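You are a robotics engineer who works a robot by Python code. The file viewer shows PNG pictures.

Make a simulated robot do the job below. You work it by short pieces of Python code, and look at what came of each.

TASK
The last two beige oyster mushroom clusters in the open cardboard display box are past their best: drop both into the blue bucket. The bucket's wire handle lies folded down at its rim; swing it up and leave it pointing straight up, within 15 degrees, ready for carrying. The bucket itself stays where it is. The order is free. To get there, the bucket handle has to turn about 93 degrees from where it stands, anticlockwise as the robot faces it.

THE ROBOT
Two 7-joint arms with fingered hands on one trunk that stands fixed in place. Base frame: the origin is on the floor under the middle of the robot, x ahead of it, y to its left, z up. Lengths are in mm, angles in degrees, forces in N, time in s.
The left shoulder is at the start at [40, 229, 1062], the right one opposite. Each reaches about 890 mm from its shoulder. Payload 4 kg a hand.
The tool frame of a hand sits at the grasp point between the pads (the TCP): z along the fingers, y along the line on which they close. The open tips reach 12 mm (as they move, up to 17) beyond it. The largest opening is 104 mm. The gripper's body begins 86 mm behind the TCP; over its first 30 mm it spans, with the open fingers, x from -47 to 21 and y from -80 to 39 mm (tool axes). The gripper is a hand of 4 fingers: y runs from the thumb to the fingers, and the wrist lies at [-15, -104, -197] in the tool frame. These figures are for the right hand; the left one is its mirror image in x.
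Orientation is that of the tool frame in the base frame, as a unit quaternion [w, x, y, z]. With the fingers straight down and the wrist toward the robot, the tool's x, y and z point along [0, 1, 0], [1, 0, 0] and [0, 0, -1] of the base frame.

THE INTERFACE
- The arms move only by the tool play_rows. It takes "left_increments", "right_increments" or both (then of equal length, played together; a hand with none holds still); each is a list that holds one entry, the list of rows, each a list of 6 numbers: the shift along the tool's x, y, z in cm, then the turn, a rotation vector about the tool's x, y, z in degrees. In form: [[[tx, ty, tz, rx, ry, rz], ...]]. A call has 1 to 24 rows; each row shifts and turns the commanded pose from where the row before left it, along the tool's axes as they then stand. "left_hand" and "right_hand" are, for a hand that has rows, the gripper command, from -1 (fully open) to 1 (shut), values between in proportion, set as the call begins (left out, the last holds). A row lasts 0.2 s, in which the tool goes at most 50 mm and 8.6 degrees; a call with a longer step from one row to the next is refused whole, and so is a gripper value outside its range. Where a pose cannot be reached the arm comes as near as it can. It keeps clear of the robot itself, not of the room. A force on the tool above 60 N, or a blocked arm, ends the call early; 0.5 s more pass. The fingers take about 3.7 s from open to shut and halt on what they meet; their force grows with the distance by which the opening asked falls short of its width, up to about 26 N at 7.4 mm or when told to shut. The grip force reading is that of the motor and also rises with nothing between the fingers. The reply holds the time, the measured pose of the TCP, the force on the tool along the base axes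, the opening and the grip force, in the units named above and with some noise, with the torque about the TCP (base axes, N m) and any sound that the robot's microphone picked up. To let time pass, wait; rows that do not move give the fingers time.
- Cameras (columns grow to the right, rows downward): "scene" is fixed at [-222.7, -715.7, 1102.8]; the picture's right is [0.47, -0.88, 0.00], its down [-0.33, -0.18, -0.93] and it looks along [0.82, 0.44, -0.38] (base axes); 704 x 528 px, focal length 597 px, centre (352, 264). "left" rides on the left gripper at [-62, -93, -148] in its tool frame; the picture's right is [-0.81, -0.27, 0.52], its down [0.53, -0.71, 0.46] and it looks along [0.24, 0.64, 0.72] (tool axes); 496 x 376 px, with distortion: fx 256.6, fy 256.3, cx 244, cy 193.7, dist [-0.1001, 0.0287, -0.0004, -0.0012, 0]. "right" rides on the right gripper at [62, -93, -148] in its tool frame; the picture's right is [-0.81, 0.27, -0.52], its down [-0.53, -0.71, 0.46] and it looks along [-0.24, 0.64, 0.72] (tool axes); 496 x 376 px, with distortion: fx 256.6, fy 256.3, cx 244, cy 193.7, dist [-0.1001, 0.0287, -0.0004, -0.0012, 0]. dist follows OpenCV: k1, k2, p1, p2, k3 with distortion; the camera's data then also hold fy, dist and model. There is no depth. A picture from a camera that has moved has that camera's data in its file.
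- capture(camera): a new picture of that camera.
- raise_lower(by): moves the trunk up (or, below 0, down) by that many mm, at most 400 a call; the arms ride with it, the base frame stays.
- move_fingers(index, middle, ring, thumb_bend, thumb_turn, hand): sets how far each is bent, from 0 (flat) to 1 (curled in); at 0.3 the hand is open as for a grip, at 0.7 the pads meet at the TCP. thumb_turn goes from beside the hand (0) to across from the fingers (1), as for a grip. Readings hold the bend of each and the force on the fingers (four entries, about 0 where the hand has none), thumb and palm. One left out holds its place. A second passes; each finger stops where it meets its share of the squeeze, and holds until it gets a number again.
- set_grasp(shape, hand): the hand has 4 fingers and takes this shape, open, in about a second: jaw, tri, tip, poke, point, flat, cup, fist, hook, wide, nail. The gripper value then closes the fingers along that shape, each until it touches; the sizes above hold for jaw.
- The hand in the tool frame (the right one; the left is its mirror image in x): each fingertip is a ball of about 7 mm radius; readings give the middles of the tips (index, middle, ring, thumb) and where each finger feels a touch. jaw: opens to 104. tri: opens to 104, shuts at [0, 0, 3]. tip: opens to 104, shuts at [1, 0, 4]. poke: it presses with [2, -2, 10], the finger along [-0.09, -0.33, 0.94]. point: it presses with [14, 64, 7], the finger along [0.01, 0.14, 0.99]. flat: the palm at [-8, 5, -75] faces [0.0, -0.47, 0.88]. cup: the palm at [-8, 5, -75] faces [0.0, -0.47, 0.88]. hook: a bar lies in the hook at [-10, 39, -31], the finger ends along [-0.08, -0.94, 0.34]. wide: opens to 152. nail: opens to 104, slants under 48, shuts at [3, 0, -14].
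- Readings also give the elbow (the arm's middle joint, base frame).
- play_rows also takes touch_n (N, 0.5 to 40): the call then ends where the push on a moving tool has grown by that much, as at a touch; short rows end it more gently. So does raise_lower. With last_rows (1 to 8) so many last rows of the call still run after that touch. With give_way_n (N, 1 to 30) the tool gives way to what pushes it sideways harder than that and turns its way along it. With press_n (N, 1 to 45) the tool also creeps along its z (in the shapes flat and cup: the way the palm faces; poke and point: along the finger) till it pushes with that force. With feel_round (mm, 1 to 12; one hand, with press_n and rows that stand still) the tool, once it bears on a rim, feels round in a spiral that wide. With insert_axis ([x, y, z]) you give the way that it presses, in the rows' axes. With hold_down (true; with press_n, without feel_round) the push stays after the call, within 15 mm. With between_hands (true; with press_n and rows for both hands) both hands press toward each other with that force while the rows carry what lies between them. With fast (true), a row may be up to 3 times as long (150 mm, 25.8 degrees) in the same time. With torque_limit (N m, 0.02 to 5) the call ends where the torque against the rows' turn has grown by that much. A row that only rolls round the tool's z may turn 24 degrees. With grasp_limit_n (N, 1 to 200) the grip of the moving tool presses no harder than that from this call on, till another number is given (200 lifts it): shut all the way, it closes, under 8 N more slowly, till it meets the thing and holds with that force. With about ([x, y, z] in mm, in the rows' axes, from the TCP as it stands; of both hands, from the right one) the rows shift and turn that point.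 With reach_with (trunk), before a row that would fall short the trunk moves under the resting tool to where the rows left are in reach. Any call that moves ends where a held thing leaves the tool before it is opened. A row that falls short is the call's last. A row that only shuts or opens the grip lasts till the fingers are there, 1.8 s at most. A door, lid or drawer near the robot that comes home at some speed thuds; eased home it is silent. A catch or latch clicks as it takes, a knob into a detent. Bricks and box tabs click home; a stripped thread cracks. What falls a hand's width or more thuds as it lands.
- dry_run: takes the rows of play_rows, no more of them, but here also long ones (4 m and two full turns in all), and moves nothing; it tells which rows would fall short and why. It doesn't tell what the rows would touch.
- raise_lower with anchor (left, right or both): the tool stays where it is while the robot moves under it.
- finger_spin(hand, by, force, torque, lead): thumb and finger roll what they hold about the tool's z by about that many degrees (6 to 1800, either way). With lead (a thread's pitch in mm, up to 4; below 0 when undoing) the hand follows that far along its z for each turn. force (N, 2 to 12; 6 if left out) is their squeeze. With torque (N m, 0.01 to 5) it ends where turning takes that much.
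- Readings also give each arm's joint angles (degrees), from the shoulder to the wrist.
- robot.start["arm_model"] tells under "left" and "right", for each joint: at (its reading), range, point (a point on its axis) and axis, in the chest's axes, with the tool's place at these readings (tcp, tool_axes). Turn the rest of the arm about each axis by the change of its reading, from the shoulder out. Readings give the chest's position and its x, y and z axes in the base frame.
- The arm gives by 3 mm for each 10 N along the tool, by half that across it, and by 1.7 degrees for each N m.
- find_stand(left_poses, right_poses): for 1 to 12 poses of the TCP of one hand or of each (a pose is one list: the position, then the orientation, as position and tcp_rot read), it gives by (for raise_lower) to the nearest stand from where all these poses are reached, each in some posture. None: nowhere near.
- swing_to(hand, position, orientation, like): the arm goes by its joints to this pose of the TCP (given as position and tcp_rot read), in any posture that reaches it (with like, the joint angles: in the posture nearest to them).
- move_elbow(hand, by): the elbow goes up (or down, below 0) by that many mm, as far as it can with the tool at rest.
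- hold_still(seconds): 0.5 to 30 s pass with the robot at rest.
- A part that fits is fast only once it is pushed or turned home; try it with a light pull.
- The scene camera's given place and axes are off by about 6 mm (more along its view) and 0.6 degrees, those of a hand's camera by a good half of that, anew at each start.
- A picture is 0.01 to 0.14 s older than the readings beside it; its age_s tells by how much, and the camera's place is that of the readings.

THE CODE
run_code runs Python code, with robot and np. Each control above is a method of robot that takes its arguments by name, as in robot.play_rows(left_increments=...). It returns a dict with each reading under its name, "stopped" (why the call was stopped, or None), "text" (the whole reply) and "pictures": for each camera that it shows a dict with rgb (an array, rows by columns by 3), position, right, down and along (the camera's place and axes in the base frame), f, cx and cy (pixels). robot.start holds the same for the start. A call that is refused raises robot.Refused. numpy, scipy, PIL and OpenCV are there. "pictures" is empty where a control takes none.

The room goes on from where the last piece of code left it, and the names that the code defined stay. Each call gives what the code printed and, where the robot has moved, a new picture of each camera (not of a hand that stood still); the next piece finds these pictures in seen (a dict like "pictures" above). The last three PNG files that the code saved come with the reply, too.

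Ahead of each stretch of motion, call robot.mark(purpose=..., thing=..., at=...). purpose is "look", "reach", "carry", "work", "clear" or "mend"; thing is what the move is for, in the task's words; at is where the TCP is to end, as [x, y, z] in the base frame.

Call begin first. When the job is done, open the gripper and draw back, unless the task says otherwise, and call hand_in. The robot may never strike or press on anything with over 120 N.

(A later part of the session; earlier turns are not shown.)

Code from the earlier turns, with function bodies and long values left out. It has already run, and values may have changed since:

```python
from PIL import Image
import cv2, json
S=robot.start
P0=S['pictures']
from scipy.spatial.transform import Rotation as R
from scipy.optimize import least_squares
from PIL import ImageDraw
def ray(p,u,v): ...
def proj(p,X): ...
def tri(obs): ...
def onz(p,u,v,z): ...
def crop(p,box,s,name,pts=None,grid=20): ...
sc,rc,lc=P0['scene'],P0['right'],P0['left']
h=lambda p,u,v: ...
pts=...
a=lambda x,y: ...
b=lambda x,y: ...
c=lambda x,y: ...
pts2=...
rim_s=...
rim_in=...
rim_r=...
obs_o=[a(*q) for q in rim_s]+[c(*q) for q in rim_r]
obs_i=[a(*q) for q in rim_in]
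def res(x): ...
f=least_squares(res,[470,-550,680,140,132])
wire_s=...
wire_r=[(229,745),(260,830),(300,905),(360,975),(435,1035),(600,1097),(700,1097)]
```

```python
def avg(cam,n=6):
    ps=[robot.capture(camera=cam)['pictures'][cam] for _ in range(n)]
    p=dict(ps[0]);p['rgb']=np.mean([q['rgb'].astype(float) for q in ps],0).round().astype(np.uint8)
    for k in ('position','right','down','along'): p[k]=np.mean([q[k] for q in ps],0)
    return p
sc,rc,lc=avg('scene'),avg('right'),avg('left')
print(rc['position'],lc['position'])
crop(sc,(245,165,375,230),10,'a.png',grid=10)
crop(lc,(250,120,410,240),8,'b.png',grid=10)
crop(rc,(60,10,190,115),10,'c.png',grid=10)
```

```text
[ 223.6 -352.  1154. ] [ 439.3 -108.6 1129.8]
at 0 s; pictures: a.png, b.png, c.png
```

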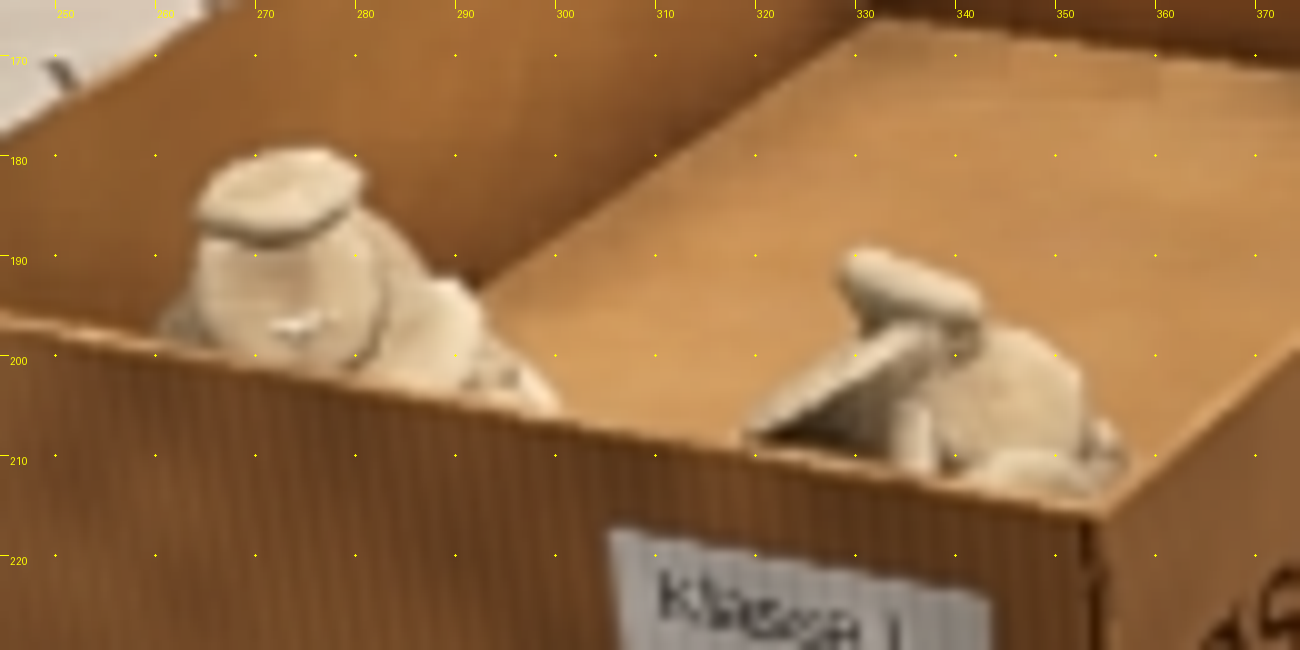

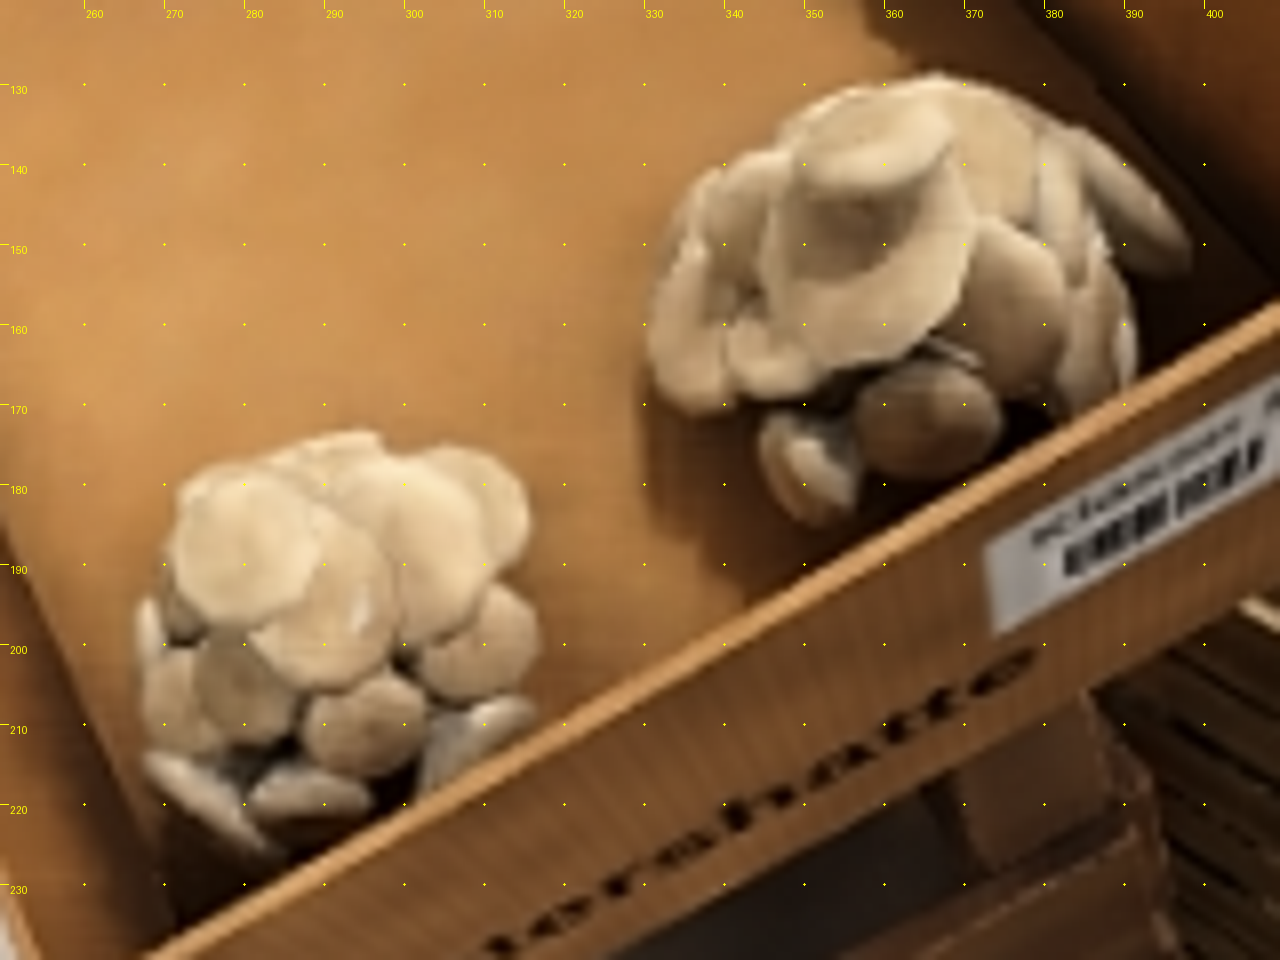

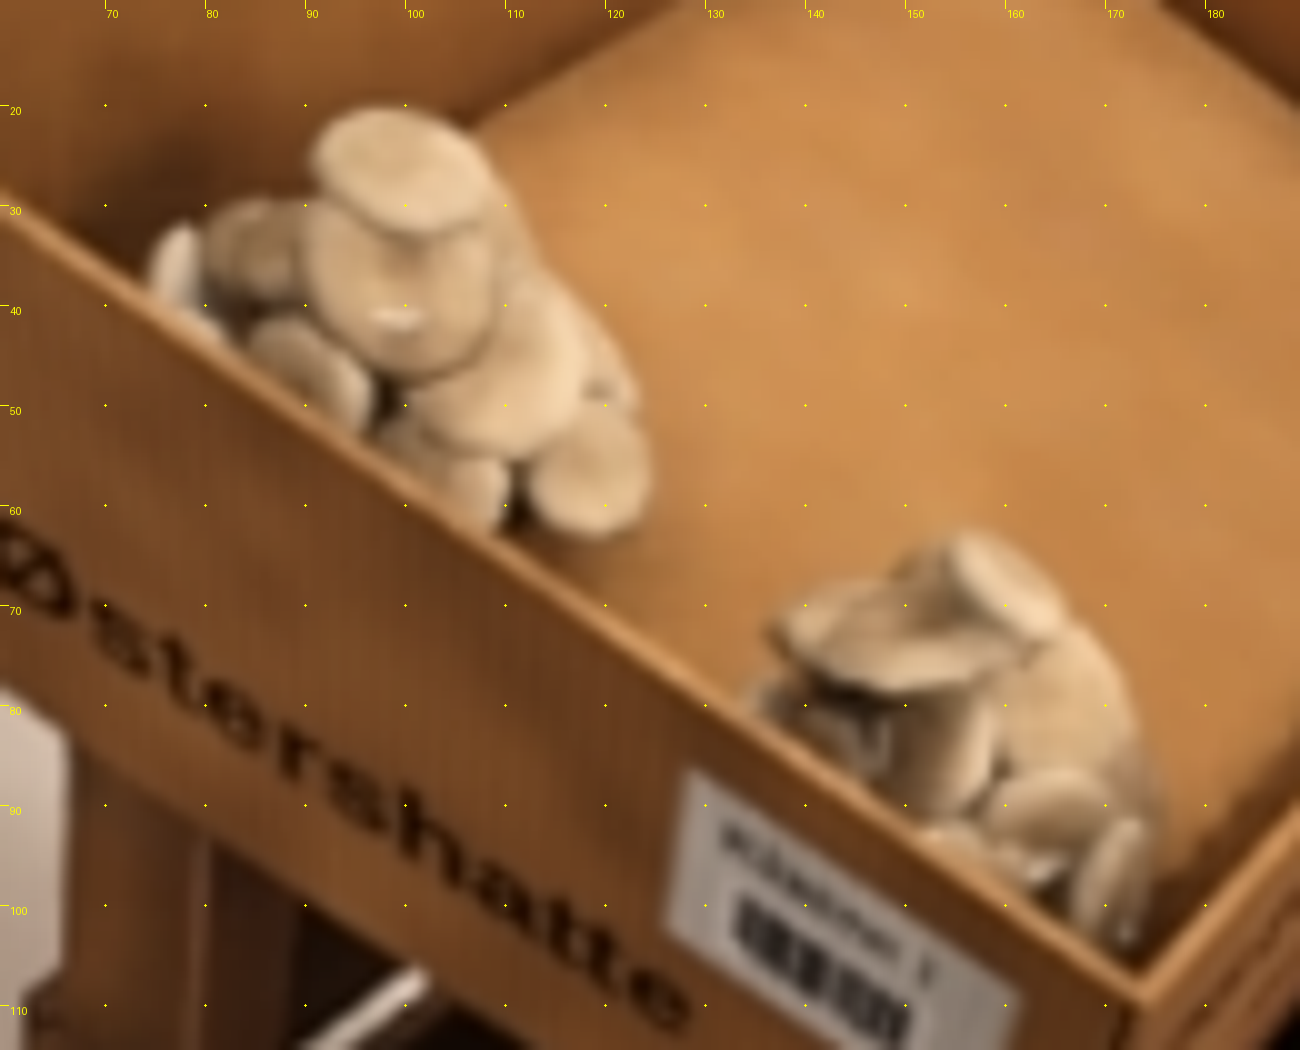

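```python
a=lambda x,y:(sc,245+x/10-.5,165+y/10-.5)
b=lambda x,y:(lc,250+x/8-.5,120+y/8-.5)
c=lambda x,y:(rc,60+x/10-.5,10+y/10-.5)
caps={
'1 top':[a(280,190),b(245,545),c(402,168)],
'1 hl':[a(298,326),b(358,610),c(395,318)],
'1 c3':[b(430,545),c(510,385)],
'1 c4':[b(482,645),c(590,472)],
'1 c5':[b(365,725),c(308,380)],
'1 c6':[b(245,685),c(262,250)],
'1 c7':[b(470,740),c(450,480)],
'1 c8':[b(495,500),c(600,360)],
'1 c9':[b(180,700),c(175,270)],
'2 top':[a(912,285),b(875,145),c(1008,585)],
'2 tip':[a(748,432),b(820,365),c(770,630)],
'2 right':[a(1010,390),b(985,150),c(1070,700)],
'2 front':[b(1010,305),c(945,750),a(915,440)],
'2 c5':[b(1062,205),c(1048,810),a(1030,475)],
'2 c6':[b(1130,200),c(1110,875)],
'2 c7':[b(1100,330),c(960,860)],
'2 c8':[b(928,420),c(830,745)],
'floor far right':[h(sc,801,351),h(rc,452,95),h(lc,618,106)],
}
for k,o in caps.items(): print(k,*tri(o))
sil1=[(135,610),(150,765),(275,850),(370,805),(535,715),(540,640),(530,510),(470,448),(360,432),(270,455),(180,495)]
sil2=[(647,340),(700,412),(815,527),(940,478),(1135,360),(1190,265),(1085,130),(940,72),(840,90),(705,172)]
for z in (755,770):
    print(z);print(np.array([onz(*b(*q),z)[:2] for q in sil1]).T);print(np.array([onz(*b(*q),z)[:2] for q in sil2]).T)
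```

```text
1 top [685.9 -61.  816.3] [1.  1.2 0.4]
1 hl [674.4 -71.4 793.8] [0.7 1.4 0.7]
1 c3 [684.7 -90.6 787.3] [0.2 0.2]
1 c4 [682.5 -97.4 769.1] [14.6 14.6]
1 c5 [664.2 -60.4 775.2] [0.4 0.4]
1 c6 [675.5 -43.2 789.6] [2.3 2.3]
1 c7 [663.  -82.9 766. ] [10.6 10.6]
1 c8 [ 674.8 -109.   808.6] [4.7 4.7]
1 c9 [689.9 -21.6 767.2] [9. 9.]
2 top [ 686.7 -198.5  815.6] [1.  0.2 0.8]
2 tip [ 669.3 -168.7  788.2] [3.5 2.5 5.8]
2 right [ 686.7 -218.1  798.8] [0.8 1.5 2.2]
2 front [ 662.4 -206.9  791. ] [4.7 0.4 4.8]
2 c5 [ 675.8 -226.2  784.4] [1.5 1.5 2.2]
2 c6 [ 679.5 -240.9  771.2] [2.9 2.9]
2 c7 [ 655.9 -218.1  772.9] [1.4 1.4]
2 c8 [ 658.1 -183.6  775.9] [2.4 2.4]
floor far right [ 920.2 -244.7  819. ] [26.4 20.  13.3]
755
[[ 736.9  697.   661.5  659.1  657.3  672.1  701.4  724.4  745.5  754.5  759.3]
 [ -22.1  -10.3  -28.1  -50.5  -89.4  -98.2 -111.  -107.4  -88.4  -67.6  -44. ]]
[[ 723.3  699.6  661.1  655.8  655.5  667.1  707.9  741.9  753.1  754.6]
 [-152.2 -151.8 -156.2 -180.9 -223.4 -243.6 -248.8 -236.9 -218.9 -185. ]]
770
[[ 725.   686.7  652.6  650.3  648.6  662.8  690.9  713.   733.2  741.8  746.5]
 [ -25.5  -14.2  -31.3  -52.9  -90.1  -98.6 -110.9 -107.5  -89.2  -69.2  -46.6]]
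[[ 711.9  689.2  652.2  647.1  646.9  658.   697.2  729.8  740.6  742. ]
 [-150.4 -150.1 -154.3 -178.  -218.8 -238.2 -243.2 -231.7 -214.5 -181.9]]
at 0 s; pictures: none, as the robot has not moved
```

```python
for q,z in [((165,965),0),((210,945),130),((395,615),130),((0,940),130)]: print(q,onz(*h(sc,*q),z))
for q,z in [((35,45),130),((0,110),130)]: print(q,onz(*h(rc,*q),z))
for q,z in [((575,750),130),((500,675),130),((300,510),130)]: print(q,onz(*h(lc,*q),z))
# sphere fits
def sph(obs,x0):
    def res(x):
        out=[]
        for o in obs:
            p,d=ray(*o);w=x[:3]-p;out.append(np.linalg.norm(w-(w@d)*d)-x[3])
        return out
    f=least_squares(res,x0);print(f.x,f.fun)
sph([b(*q) for q in sil1]+[c(*q) for q in [(150,280),(185,225),(400,107),(630,380),(650,470),(590,540)]]+[a(*q) for q in [(158,330),(300,148),(455,280),(560,410)]],[695,-63,770,45])
sph([b(*q) for q in sil2]+[c(*q) for q in [(745,700),(770,620),(970,530),(1110,660),(1160,800),(1150,900)]]+[a(*q) for q in [(748,430),(870,250),(1060,350),(1125,455)]],[695,-197,770,45])

def Rq(q): return R.from_quat([q[1],q[2],q[3],q[0]])
def qR(r): q=r.as_quat();return [q[3],q[0],q[1],q[2]]
R0=R.from_matrix(np.array([[0,1,0],[1,0,0],[0,0,-1]]).T)
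def ori(yaw,pitch=0): # pitch>0: fingers swing from straight down toward the tool's forward direction
    return R.from_euler('z',yaw,degrees=True)*R.from_euler('y',-pitch,degrees=True)*R0
def rows_from(poses):
    out=[]
    for (p0,r0),(p1,r1) in zip(poses[:-1],poses[1:]):
        out.append([*(r0.inv().apply(np.array(p1,float)-p0)/10),*(r0.inv()*r1).as_rotvec(degrees=True)])
    return [[float(v) for v in r] for r in out]
from scipy.special import comb
def bez(ctrl,r0,r1,n,ease=True):
    ctrl=np.array(ctrl,float);m=len(ctrl)-1
    T=np.linspace(0,1,400);C=sum(comb(m,i)*((1-T)**(m-i)*T**i)[:,None]*ctrl[i] for i in range(m+1))
    L=np.r_[0,np.cumsum(np.linalg.norm(np.diff(C,axis=0),axis=1))];L=L/max(L[-1],1e-9)
    s=np.linspace(0,1,n+1)
    if ease: s=0.4*s+0.6*(3*s**2-2*s**3)
    rv=(r0.inv()*r1).as_rotvec()
    return [(np.array([np.interp(t,L,C[:,k]) for k in range(3)]),r0*R.from_rotvec(rv*t)) for t in s]
cmd={h_:(np.array(S[h_+'_position'],float),Rq(S[h_+'_tcp_rot'])) for h_ in ('left','right')}
way=[cmd['right'],([690,-198,860],ori(45)),([690,-198,760],ori(45)),([690,-198,890],ori(45)),([468,-549,800],ori(30)),([690,-63,870],ori(35)),([690,-63,760],ori(35)),([690,-63,890],ori(35)),([468,-549,800],ori(45)),
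 ([330,-690,720],ori(45,45)),([366,-654,657],ori(45,60)),([366,-654,657],ori(45,75)),([366,-654,657],ori(45,90)),([395,-622,767],ori(45,45)),([468,-549,810],ori(45,0))]
print(robot.dry_run(right_increments=[rows_from(way)])['text'])
print(robot.dry_run(left_increments=[rows_from([cmd['left'],([470,130,1000],R0)])])['text'])
```

```text
(165, 965) [521.4 469.8   0. ]
(210, 945) [480.6 311.1 130. ]
(395, 615) [1246.5  710.6  130. ]
(0, 940) [370.9 534.6 130. ]
(35, 45) [1263.2  717.6  130. ]
(0, 110) [1033.3  593.4  130. ]
(575, 750) [494.8 321.1 130. ]
(500, 675) [664. 425. 130.]
(300, 510) [1332.5  946.6  130. ]
[692.4 -63.5 768.5  44.8] [-1.8  4.4  4.  -6.8  0.2 -2.4  2.6  2.5 -2.7 -5.1 -1.   2.6 -0.1  4.7 -0.2  5.2  1.2 -8.   8.2 -7.6  0.2]
[ 692.1 -197.6  763.6   45.9] [ 5.6  0.7  5.  -7.3 -0.5  6.5 -0.9 -2.3 -3.3  0.7 -3.6 -1.6  2.5 -3.1  0.7  5.6 -6.1  9.7 -2.3 -6. ]
right hand would fall short: row 9, 10, 11, 12, 13 (row 9: the arm is stretched; short by 34.0 mm and 7.0 degrees; another posture of the arm reaches the last pose; with reach_with the robot looks for a place from which the rows are in reach)
right fingertips at the last pose, as now bent (base frame): [[503.0, -504.0, 807.0], [516.0, -515.0, 806.0], [528.0, -527.0, 810.0], [424.0, -591.0, 808.0]]
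every row is in reach
left fingertips at the last pose, as now bent (base frame): [[527.0, 124.0, 999.0], [528.0, 141.0, 998.0], [529.0, 158.0, 1002.0], [410.0, 130.0, 999.0]]
at 0 s; pictures: scene
```

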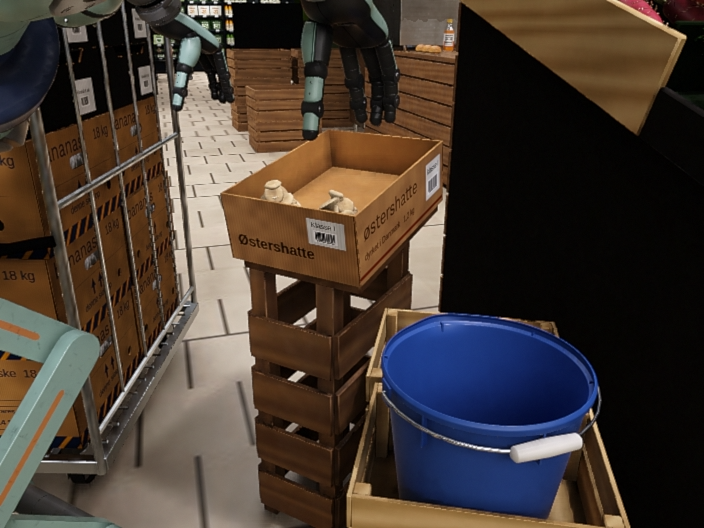

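```python
AM=S['arm_model']
def fk(hand,q,chest=None,axes=None):
    m=AM[hand];chest=np.array(S['chest position'] if chest is None else chest);A=np.array(S['chest axes'] if axes is None else axes).T
    Rm=np.eye(3);t=np.zeros(3);P=[]
    for i in range(7):
        p=np.array(m['point'][i]);ax=np.array(m['axis'][i]);P.append(Rm@p+t)
        Ri=R.from_rotvec(ax/np.linalg.norm(ax)*np.radians(q[i]-m['at'][i])).as_matrix()
        t=t+Rm@(p-Ri@p);Rm=Rm@Ri
    tcp=Rm@np.array(m['tcp'])+t;T=Rm@np.array(m['tool_axes']).T
    return chest+A@tcp,R.from_matrix(A@T),chest+np.array(P)@A.T
print(fk('right',S['right_joint angles'])[0],fk('right',S['right_joint angles'])[2])
print(fk('left',S['left_joint angles'])[0],fk('left',S['left_joint angles'])[2])
r=robot.capture(camera='scene');print(r['text'])
```

```text
[ 304.9 -414.2 1009.6] [[  41.7 -158.1 1062.2]
 [  41.7 -229.1 1062.2]
 [  -7.8 -316.6 1086.1]
 [ -97.8 -531.6 1155. ]
 [   3.2 -516.1 1181.1]
 [ 198.1 -429.8 1205.5]
 [ 231.7 -429.7 1162. ]]
[519.4 -45.6 988.8] [[  41.5  157.8 1062.2]
 [  41.5  228.7 1062.2]
 [ 141.5  251.7 1075.1]
 [ 380.3  276.2 1112.7]
 [ 410.9  178.9 1139.2]
 [ 412.3  -30.8 1184.7]
 [ 446.   -30.7 1141.2]]
taken
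at 0 s; pictures: none, as the robot has not moved
```

```python
def rod(ax,a):
    K=np.array([[0,-ax[2],ax[1]],[ax[2],0,-ax[0]],[-ax[1],ax[0],0]]);return np.eye(3)+np.sin(a)*K+(1-np.cos(a))*K@K
MM={h_:{k:np.array(v,float) for k,v in AM[h_].items()} for h_ in AM}
CA=np.array(S['chest axes']).T;CP=np.array(S['chest position'])
def fkJ(hand,q,dz=0):
    m=MM[hand];Rm=CA.copy();t=CP+[0,0,dz];P=[];AX=[]
    for i in range(7):
        p=m['point'][i];ax=m['axis'][i]/np.linalg.norm(m['axis'][i]);P.append(Rm@p+t);AX.append(Rm@ax)
        Ri=rod(ax,np.radians(q[i]-m['at'][i]));t=t+Rm@(p-Ri@p);Rm=Rm@Ri
    tcp=Rm@m['tcp']+t;T=Rm@m['tool_axes'].T;P=np.array(P);AX=np.array(AX)
    return tcp,T,P,np.r_[np.cross(AX,tcp-P).T,AX.T*300]
def ik(hand,p,r,q0,dz=0,it=60):
    q=np.array(q0,float);lo,hi=MM[hand]['range'].T;Rt=r.as_matrix()
    for _ in range(it):
        tcp,T,P,J=fkJ(hand,q,dz);e=np.r_[p-tcp,300*R.from_matrix(Rt@T.T).as_rotvec()]
        if np.linalg.norm(e)<.3:break
        dq=np.degrees(J.T@np.linalg.solve(J@J.T+100*np.eye(6),e));dq*=min(1,20/abs(dq).max())
        q=np.clip(q+dq,lo,hi)
    return q,np.linalg.norm(e),P
rng=np.random.default_rng(0)
def best(hand,p,r,dz=0,n=25):
    lo,hi=MM[hand]['range'].T;out=[]
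    for _ in range(n):
        q,e,P=ik(hand,np.array(p,float),r,lo+(hi-lo)*(.15+.7*rng.random(7)),dz)
        if e<1: out.append((np.minimum(q-lo,hi-q).min(),q,P[3]))
    out.sort(key=lambda x:-x[0]);return out
def track(hand,way,q,dz=0):
    for (p0,r0),(p1,r1) in zip(way[:-1],way[1:]):
        for p,r in bez([p0,p1],r0,r1,10,False)[1:]: q,e,P=ik(hand,p,r,q,dz)
        print(np.array(p1),q,round(e,1),'elbow',P[3])
    return q
track('right',way,S['right_joint angles'])
for dz in (0,-150):
  for pit in (0,30,60,90):
    o=best('right',[366,-654,657],ori(45,pit),dz);print(dz,pit,len(o),o[:1])
```

```text
[ 690 -198  860] [ 67.5  28.6 -44.1  65.8  69.4 -76.  -21.5] 0.1 elbow [ 338.9 -375.3  962.6]
[ 690 -198  760] [ 59.3  27.5 -45.1  62.2  67.9 -66.7 -26.6] 0.1 elbow [ 324.1 -368.8  919.6]
[ 690 -198  890] [ 70.3  28.4 -43.8  65.6  70.  -78.7 -20.6] 0.2 elbow [ 343.9 -374.4  977.5]
[ 468 -549  800] [ 12.6  87.9 -21.1  87.3 112.5 -51.3 -42.1] 0.2 elbow [  74.6 -573.  1045.6]
[690 -63 870] [ 68.8  15.4 -47.6  68.9  53.1 -76.3   3. ] 0.1 elbow [ 364.3 -299.   958.9]
[690 -63 760] [ 59.9  15.1 -50.   65.4  49.7 -65.3   0.3] 0.1 elbow [ 344.4 -296.5  909.1]
[690 -63 890] [ 70.6  15.2 -47.1  68.7  53.8 -78.    3.2] 0.2 elbow [ 367.7 -297.8  969.5]
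[ 468 -549  800] [ 18.5  77.7 -14.9  79.3 108.2 -69.8 -57.4] 0.1 elbow [  95.5 -563.9  994.4]
[ 330 -690  720] [  10.8   65.     1.    19.1  145.9 -107.8 -111.5] 51.0 elbow [ 148.5 -535.3  942.1]
[ 366 -654  657] [   6.9   55.4    1.9   22.   158.9 -105.8 -111.3] 82.6 elbow [ 150.5 -507.5  888.2]
[ 366 -654  657] [   3.8   50.5   10.7   22.   164.  -106.1 -107.2] 102.8 elbow [ 140.1 -498.9  869.4]
[ 366 -654  657] [   1.3   44.3   26.2   22.   164.  -106.3 -101.5] 132.5 elbow [ 124.6 -491.5  852.7]
[ 395 -622  767] [  -2.5   66.7    4.5   42.9  154.5  -88.8 -105.7] 0.1 elbow [  66.4 -546.4  926.7]
[ 468 -549  810] [-34.4 104.    9.8  79.6 145.7 -50.6 -73.9] 0.0 elbow [ 116.6 -562.1 1118.2]
0 0 16 [(np.float64(55.11225669570062), array([ 34.2,  83.7, -69.2,  57.1, -30.1,  57.7,  78.6]), array([  87.9, -568.4, 1013.5]))]
0 30 0 []
0 60 0 []
0 90 0 []
-150 0 17 [(np.float64(48.78111227828286), array([ 26.7,  98.2, -49.2,  70.2, -35.7,  65.1,  92.7]), array([  47.7, -573.3,  944.7]))]
-150 30 15 [(np.float64(34.90891035175794), array([ 49.8,  91.9, -84.5,  52.5,   3. ,  80.1,  65.9]), array([  57.8, -574.4,  902.4]))]
-150 60 0 []
-150 90 0 []
at 0 s; pictures: none, as the robot has not moved
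```

```python
G=np.array([365,-655,657.])
for flip in (0,1):
  for dz in (0,-130,-260):
    for tw in (-30,0,30):
      r=(ori(45,70) if not flip else ori(-135,-70))*R.from_euler('y',tw,degrees=True)
      o=best('right',G,r,dz,14)
      neg=[x for x in o if x[1][5]<0];pos=[x for x in o if x[1][5]>=0]
      print(flip,dz,tw,'wrist',G+r.apply([-15,-104,-197]),'|',[(round(x[0][0]),x[0][1]) for x in (neg,pos) if x])
```

```text
0 0 -30 wrist [ 161.  -738.   620.2] | []
0 0 0 wrist [ 219.6 -821.7  626.6] | []
0 0 30 wrist [ 310.3 -867.4  615.1] | []
0 -130 -30 wrist [ 161.  -738.   620.2] | [(29, array([  -4.7,   35.5,   59. ,   57.1,  131.2,  -85.9, -105.4])), (39, array([-25. ,  50.5,  31. ,  57.2,  -4.3,  75.5,  53.9]))]
0 -130 0 wrist [ 219.6 -821.7  626.6] | []
0 -130 30 wrist [ 310.3 -867.4  615.1] | []
0 -260 -30 wrist [ 161.  -738.   620.2] | [(32, array([  1.8,  34.8,  70.1,  77.3, 118.2, -83.2, -80.8])), (33, array([  72.2,  105.9, -114.5,   77.3,   54.1,   77.9,   30.7]))]
0 -260 0 wrist [ 219.6 -821.7  626.6] | [(10, array([   1.7,   83. ,  -31.9,   38.4, -147.4, -104.6, -111.1])), (12, array([  0.7,  63.7,  30.4,  38.5, -23.1, 102.8,  90.5]))]
0 -260 30 wrist [ 310.3 -867.4  615.1] | []
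1 0 -30 wrist [ 332.3 -808.7  815.6] | []
1 0 0 wrist [ 248.6 -750.1  822.1] | [(21, array([ -0.7,  47. ,  41. ,  56.8,  67. , -94.1,  85.8])), (55, array([  -3.5,   83.7,  -37.4,   56.8,  -29.8,   55.9, -107.2]))]
1 0 30 wrist [ 202.9 -659.4  810.5] | [(40, array([ -25.7,  100.3,  -42.3,   86.3, -123.8,  -18.4,   23.6])), (29, array([   2.3,   97.1,  -64. ,   86.3,   37.3,   14.2, -142.6]))]
1 -130 -30 wrist [ 332.3 -808.7  815.6] | [(2, array([  46.3,   68.1,  -24.4,   23.5,   87.3, -112.8,   61.5])), (13, array([  76.9,   72.1, -112. ,   23. ,  -35.9,  102.1, -124.2]))]
1 -130 0 wrist [ 248.6 -750.1  822.1] | [(2, array([   3.5,   48.9,   51.5,   71.6,   63. , -112.7,   97.4])), (47, array([ 57. ,  99.9, -86.3,  71.6, -37.6,  61.8, -93.7]))]
1 -130 30 wrist [ 202.9 -659.4  810.5] | [(31, array([ 99.9,  28.2, 115.1,  99.1, -66.2, -84.3,  27. ])), (35, array([ 52. , 111.8, -89.4,  99.1, -48.4,  21.5, -61.9]))]
1 -260 -30 wrist [ 332.3 -808.7  815.6] | [(10, array([ -52.6,  119.7,  -25.6,   34.4,   11.2,  104.9, -131.6]))]
1 -260 0 wrist [ 248.6 -750.1  822.1] | [(32, array([ 84.4, 104.1, -82.9,  75. , 122.7, -83.1, 104.5])), (40, array([ 47.7, 107.4, -61.9,  75. , -42.1,  74.5, -82.8]))]
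1 -260 30 wrist [ 202.9 -659.4  810.5] | [(25, array([113.3,  22.4,  99.3, 102.9, -78.1, -90.3,  34.5])), (27, array([ 126.7,  120.3, -105. ,  102.9,  -91.6,   76. ,  -36.5]))]
at 0 s; pictures: none, as the robot has not moved
```

```python
last=S
def pose(hand,r=None):
    r=r or last;return (np.array(r[hand+'_position'],float),Rq(r[hand+'_tcp_rot']))
def show(r,hand='right'):
    print('stopped:',r['stopped'],'| t',r['clock'])
    for k in ('position','tcp_rot','contact_force','wrist_torque','gripper_width','grip_force','finger forces','fingertips','joint angles','elbow'):
        print(' ',k,r.get(hand+'_'+k))
    for k in r:
        if 'sound' in k or 'touch' in k or k=='chest position': print(' ',k,r[k])
def play(right=None,left=None,**kw):
    global last
    if right is not None: kw['right_increments']=[rows_from(right)]
    if left is not None: kw['left_increments']=[rows_from(left)]
    r=robot.play_rows(**kw);last={**last,**r}
    for hd,w in (('right',right),('left',left)):
        if w is not None: cmd[hd]=w[-1] if r['stopped'] is None else pose(hd,r)
    return r
pre=np.array([689,-193,850.])
w=bez([cmd['right'][0],[670,-203,990],pre],cmd['right'][1],ori(55),14)
print(robot.dry_run(right_increments=[rows_from(w)])['text'])
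robot.mark(purpose='reach',thing='right oyster mushroom cluster',at=[689,-193,758])
r=robot.set_grasp(shape='wide',hand='right');show(r)
r=play(w,right_hand=-0.6);print(r['text'])
```

```text
every row is in reach
right fingertips at the last pose, as now bent (base frame): [[716.0, -143.0, 848.0], [730.0, -151.0, 847.0], [744.0, -161.0, 851.0], [653.0, -242.0, 849.0]]
stopped: None | t 0.9
  position [316.0, -412.4, 1005.4]
  tcp_rot [-0.001, 0.708, 0.706, 0.0]
  contact_force [1.3, 0.7, 0.2]
  wrist_torque [0.01, -0.01, -0.01]
  gripper_width 148.3
  grip_force 0.0
  finger forces [0.0, 0.0, 0.1, 0.0, 0.0, 0.0]
  fingertips [[6.2, 82.1, -12.4], [-11.2, 81.2, -12.8], [-27.9, 79.8, -14.4], [-0.8, -83.1, -13.8]]
  joint angles [64.1, 122.2, -41.3, 138.7, 102.6, -62.1, 27.3]
  elbow [-103.8, -531.0, 1158.4]
  chest position [15.6, -0.2, 1061.8]
clock: 5.0
left_position: [531.0, -44.7, 981.0]
left_tcp_rot: [0.0, 0.706, 0.708, 0.0]
left_contact_force: [-0.9, 0.1, 0.1]
left_wrist_torque: [0.01, 0.04, -0.03]
left_gripper_width: 103.6
left_grip_force: 0.1
left_shape: jaw
left_bend: [0.3, 0.3, 0.3, 0.3, 0.97]
left_finger forces: [0.1, 0.0, 0.0, 0.0, 0.0, 0.0]
left_fingertips: [[-6.0, 58.2, 3.6], [11.5, 59.1, 4.3], [27.5, 60.0, 0.7], [-0.7, -58.9, 1.9]]
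left_joint angles: [97.5, 12.8, -77.6, 100.7, 61.6, -99.6, 82.2]
left_elbow: [376.4, 274.9, 1111.4]
right_position: [687.0, -193.2, 852.5]
right_tcp_rot: [0.0, 0.3, 0.954, 0.002]
right_contact_force: [0.2, -0.3, 0.6]
right_wrist_torque: [0.0, 0.0, -0.02]
right_gripper_width: 118.9
right_grip_force: 0.0
right_shape: wide
right_bend: [0.25, 0.25, 0.24, 0.02, 0.98]
right_finger forces: [0.0, 0.0, 0.0, 0.0, 0.1, 0.1]
right_fingertips: [[5.6, 67.3, -2.0], [-11.2, 68.0, -1.5], [-27.6, 67.8, -5.8], [-0.4, -67.6, -2.7]]
right_joint angles: [67.6, 28.7, -43.5, 65.1, 74.9, -78.4, -31.8]
right_elbow: [336.3, -373.6, 965.1]
right joints allow a turn about the tool's z of: [150.0, -30.0]
trunk travel left (down, up): [-267.0, 240.0]
chest position: [14.0, -0.5, 1060.5]
chest axes: [[0.9999, 0.0001, -0.0137], [-0.0001, 1.0, 0.0001], [0.0137, -0.0001, 0.9999]]
at 5 s; pictures: scene, right
```

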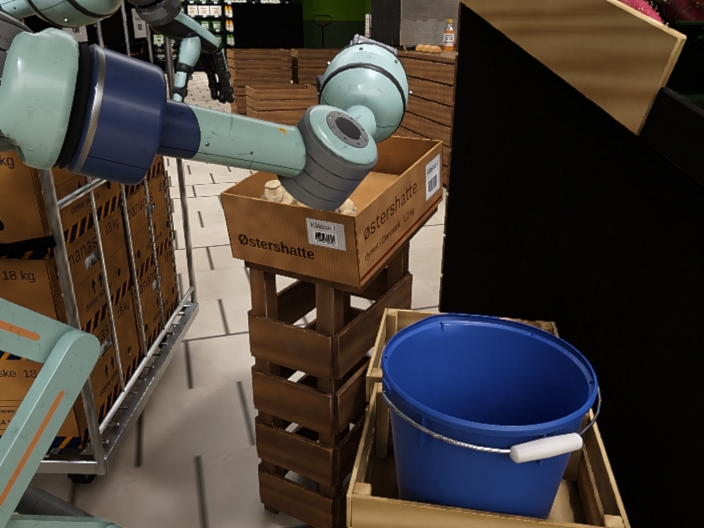

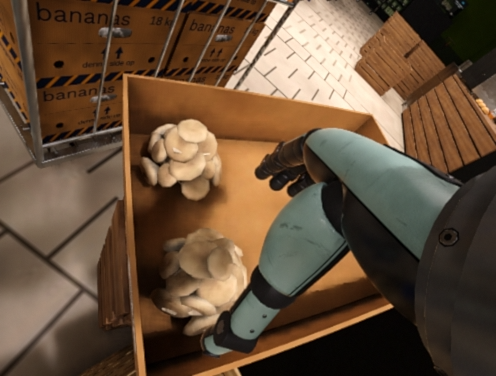

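```python
rc1,lc1=avg('right',4),avg('left',4)
def tips_at(p,r,tips): return np.array(p)+r.apply(np.array(tips))
T=tips_at([689,-193,758],ori(55),last['right_fingertips']);print(T)
def ring(c,rad,n=24): return [np.array(c)+[rad*np.cos(t),rad*np.sin(t),0] for t in np.linspace(0,2*np.pi,n,endpoint=False)]
P=sum([ring(t,8,12) for t in T],[])+ring([692,-197.6,765],47,40)+ring([692.4,-63.5,765],47,40)+[[686.7,-198.5,815.6],[685.9,-61,816.3],[623.3,13.1,803.4],[621.6,-271.3,801.7]]
crop(rc1,(100,60,330,376),4,'a.png',P);crop(lc1,(240,100,450,270),6,'b.png',P)
```

```text
[[ 723.  -134.7  760. ]
 [ 737.2 -143.7  759.5]
 [ 750.5 -153.3  763.8]
 [ 650.6 -248.6  760.7]]
at 5 s; pictures: a.png, b.png
```

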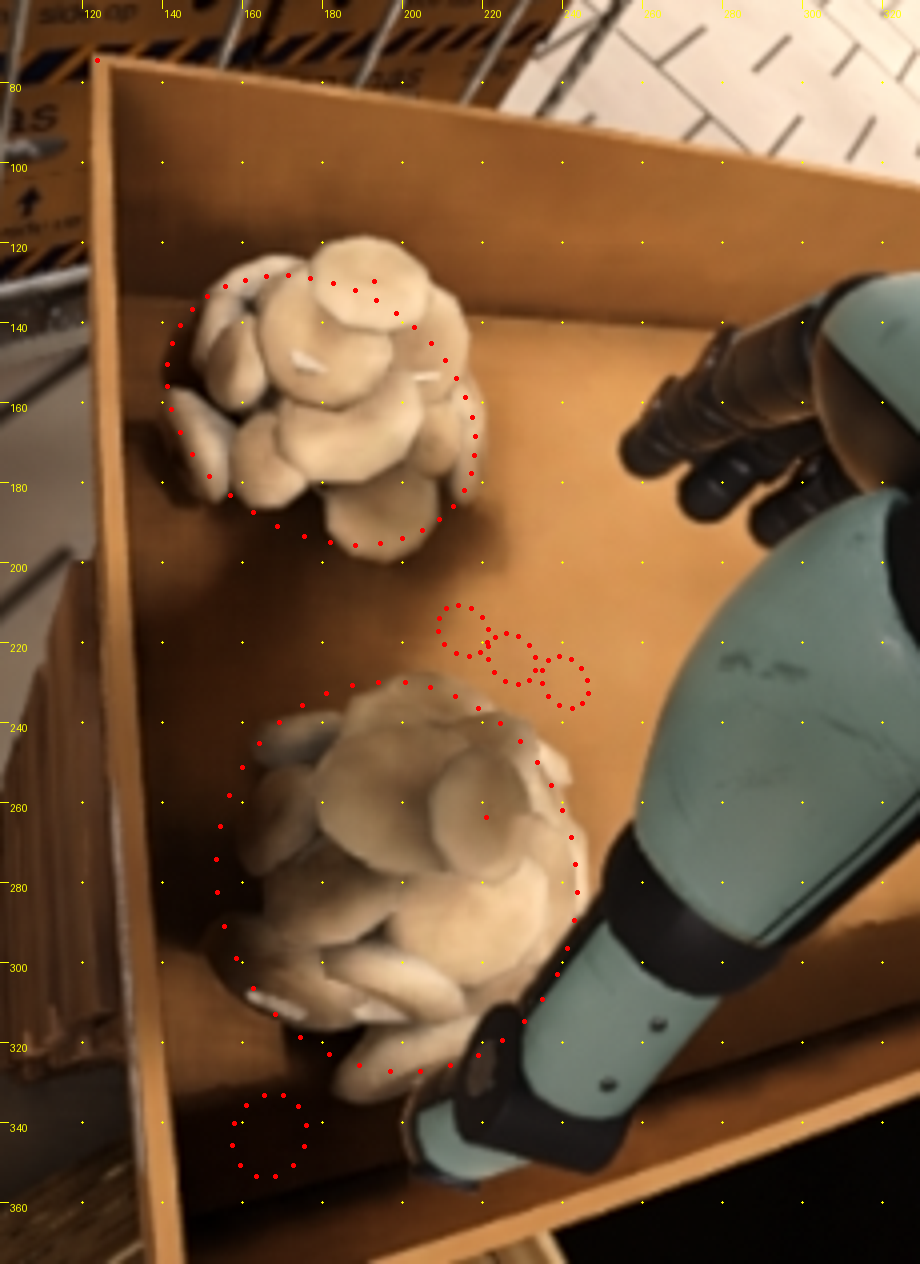

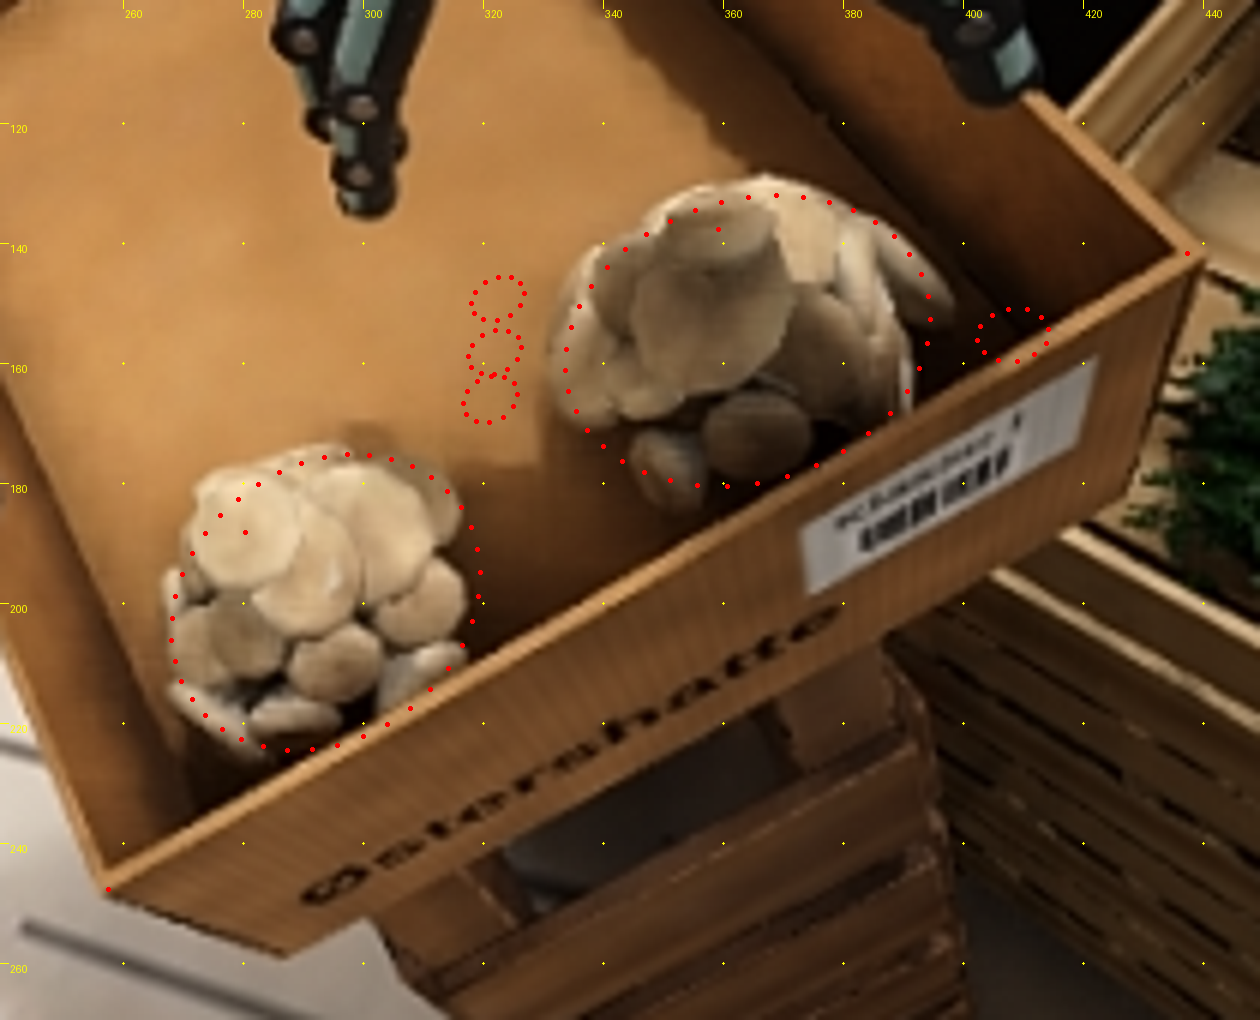

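```python
p0=pose('right')[0]
r=play(bez([p0,[689,-193,757]],ori(55),ori(55),6,False),touch_n=6);show(r)
def stay(n,hand='right'): return [cmd[hand]]*(n+1)
if r['stopped'] is None:
    r=play(stay(1),right_hand=1,grasp_limit_n=12);show(r);print(r['text'])
    crop(avg('left',2),(220,40,470,270),4,'b.png',grid=0)
```

```text
stopped: None | t 9.2
  position [689.6, -194.0, 752.1]
  tcp_rot [0.0, 0.3, 0.954, 0.002]
  contact_force [-0.7, 0.4, 0.3]
  wrist_torque [-0.02, -0.04, 0.03]
  gripper_width 118.9
  grip_force 0.0
  finger forces [0.0, 0.1, 0.1, 0.1, 0.1, 0.1]
  fingertips [[5.6, 67.3, -2.0], [-11.2, 68.0, -1.5], [-27.6, 67.8, -5.8], [-0.4, -67.6, -2.7]]
  joint angles [59.8, 26.7, -43.7, 60.0, 73.1, -70.2, -38.7]
  elbow [324.6, -367.7, 923.0]
  chest position [14.2, -0.5, 1060.5]
stopped: None | t 11.1
  position [688.9, -193.8, 754.2]
  tcp_rot [-0.002, 0.301, 0.954, 0.001]
  contact_force [-0.3, -0.1, 1.7]
  wrist_torque [-0.08, 0.06, -0.02]
  gripper_width 93.9
  grip_force 12.4
  finger forces [4.9, 3.3, 1.3, 0.0, 10.4, 0.0]
  fingertips [[5.8, 51.3, 4.9], [-11.1, 52.0, 3.6], [-27.0, 49.1, 1.7], [0.4, -55.7, 2.9]]
  joint angles [60.0, 26.7, -43.8, 60.1, 73.0, -70.4, -38.5]
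  elbow [325.4, -365.7, 921.3]
  right_touch [[5.2, 45.2, 2.8], [-10.9, 48.4, 6.0], [-26.7, 44.6, 2.8], [0.0, -51.1, 4.9]]
  chest position [13.9, -0.4, 1060.5]
clock: 11.1
left_position: [530.3, -45.9, 982.6]
left_tcp_rot: [0.0, 0.706, 0.708, 0.0]
left_contact_force: [-1.3, -0.2, -0.1]
left_mean force: [0.05, -0.06, 0.16]
left_wrist_torque: [0.01, -0.01, 0.01]
left_gripper_width: 103.6
left_grip_force: 0.2
left_shape: jaw
left_bend: [0.3, 0.3, 0.3, 0.3, 0.97]
left_finger forces: [0.0, 0.1, 0.1, 0.1, 0.1, 0.0]
left_fingertips: [[-6.0, 58.2, 3.6], [11.5, 59.1, 4.3], [27.5, 60.0, 0.7], [-0.7, -58.9, 1.9]]
left_joint angles: [97.5, 12.8, -77.6, 100.7, 61.6, -99.6, 82.2]
left_elbow: [376.4, 274.9, 1111.4]
right_position: [688.9, -193.8, 754.2]
right_tcp_rot: [-0.002, 0.301, 0.954, 0.001]
right_contact_force: [-0.3, -0.1, 1.7]
right_mean force: [-0.39, -0.07, 0.46]
right_wrist_torque: [-0.08, 0.06, -0.02]
right_gripper_width: 93.9
right_grip_force: 12.4
right_shape: wide
right_bend: [0.35, 0.35, 0.37, 0.33, 0.98]
right_finger forces: [4.9, 3.3, 1.3, 0.0, 10.4, 0.0]
right_fingertips: [[5.8, 51.3, 4.9], [-11.1, 52.0, 3.6], [-27.0, 49.1, 1.7], [0.4, -55.7, 2.9]]
right_touch: [[5.2, 45.2, 2.8], [-10.9, 48.4, 6.0], [-26.7, 44.6, 2.8], [0.0, -51.1, 4.9]]
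right_joint angles: [60.0, 26.7, -43.8, 60.1, 73.0, -70.4, -38.5]
right_elbow: [325.4, -365.7, 921.3]
right joints allow a turn about the tool's z of: [140.0, -20.0]
trunk travel left (down, up): [-267.0, 240.0]
chest position: [13.9, -0.4, 1060.5]
chest axes: [[0.9999, -0.0001, -0.0135], [0.0001, 1.0, 0.0], [0.0135, 0.0, 0.9999]]
at 11 s; pictures: scene, right, b.png
```

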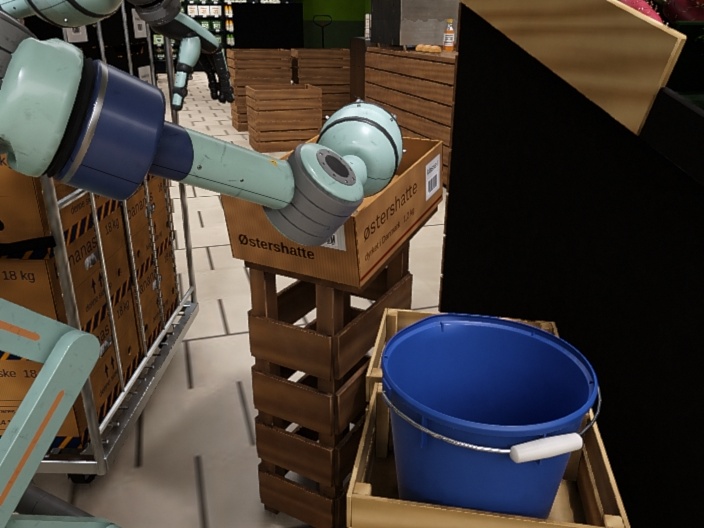

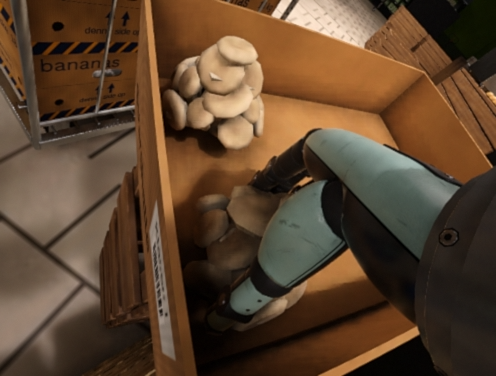

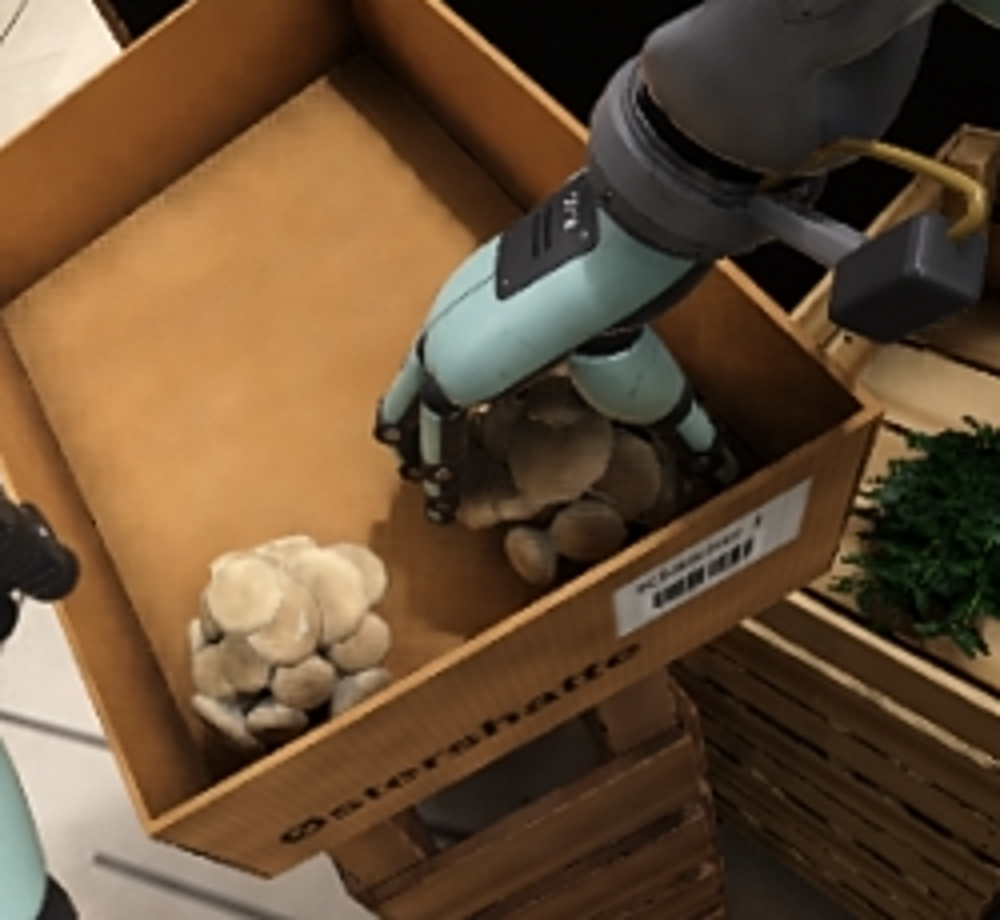

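```python
cmd['right']=(np.array([690.5,-193,754.5]),ori(55))
robot.mark(purpose='carry',thing='right oyster mushroom cluster',at=[480,-545,660])
r=play(bez([cmd['right'][0],[690.5,-193,865]],ori(55),ori(55),6));show(r)
crop(avg('left',2),(220,40,470,270),4,'b.png',grid=0)
```

```text
stopped: None | t 12.9
  position [691.2, -193.5, 865.1]
  tcp_rot [-0.001, 0.301, 0.954, 0.001]
  contact_force [0.5, 0.0, -1.2]
  wrist_torque [0.01, -0.02, -0.03]
  gripper_width 94.3
  grip_force 11.8
  finger forces [4.4, 3.6, 1.6, 0.0, 8.9, 0.0]
  fingertips [[6.0, 50.7, 5.1], [-11.1, 52.0, 3.6], [-27.6, 48.6, -0.1], [0.4, -55.7, 2.9]]
  joint angles [68.9, 28.4, -43.4, 64.4, 75.2, -79.5, -31.8]
  elbow [340.6, -373.1, 967.8]
  right_touch [[6.3, 46.1, 3.0], [-10.6, 47.9, 5.8], [-26.1, 44.1, 2.4], [-2.6, -51.4, 4.8]]
  chest position [14.7, -0.4, 1062.5]
at 13 s; pictures: scene, right, b.png
```

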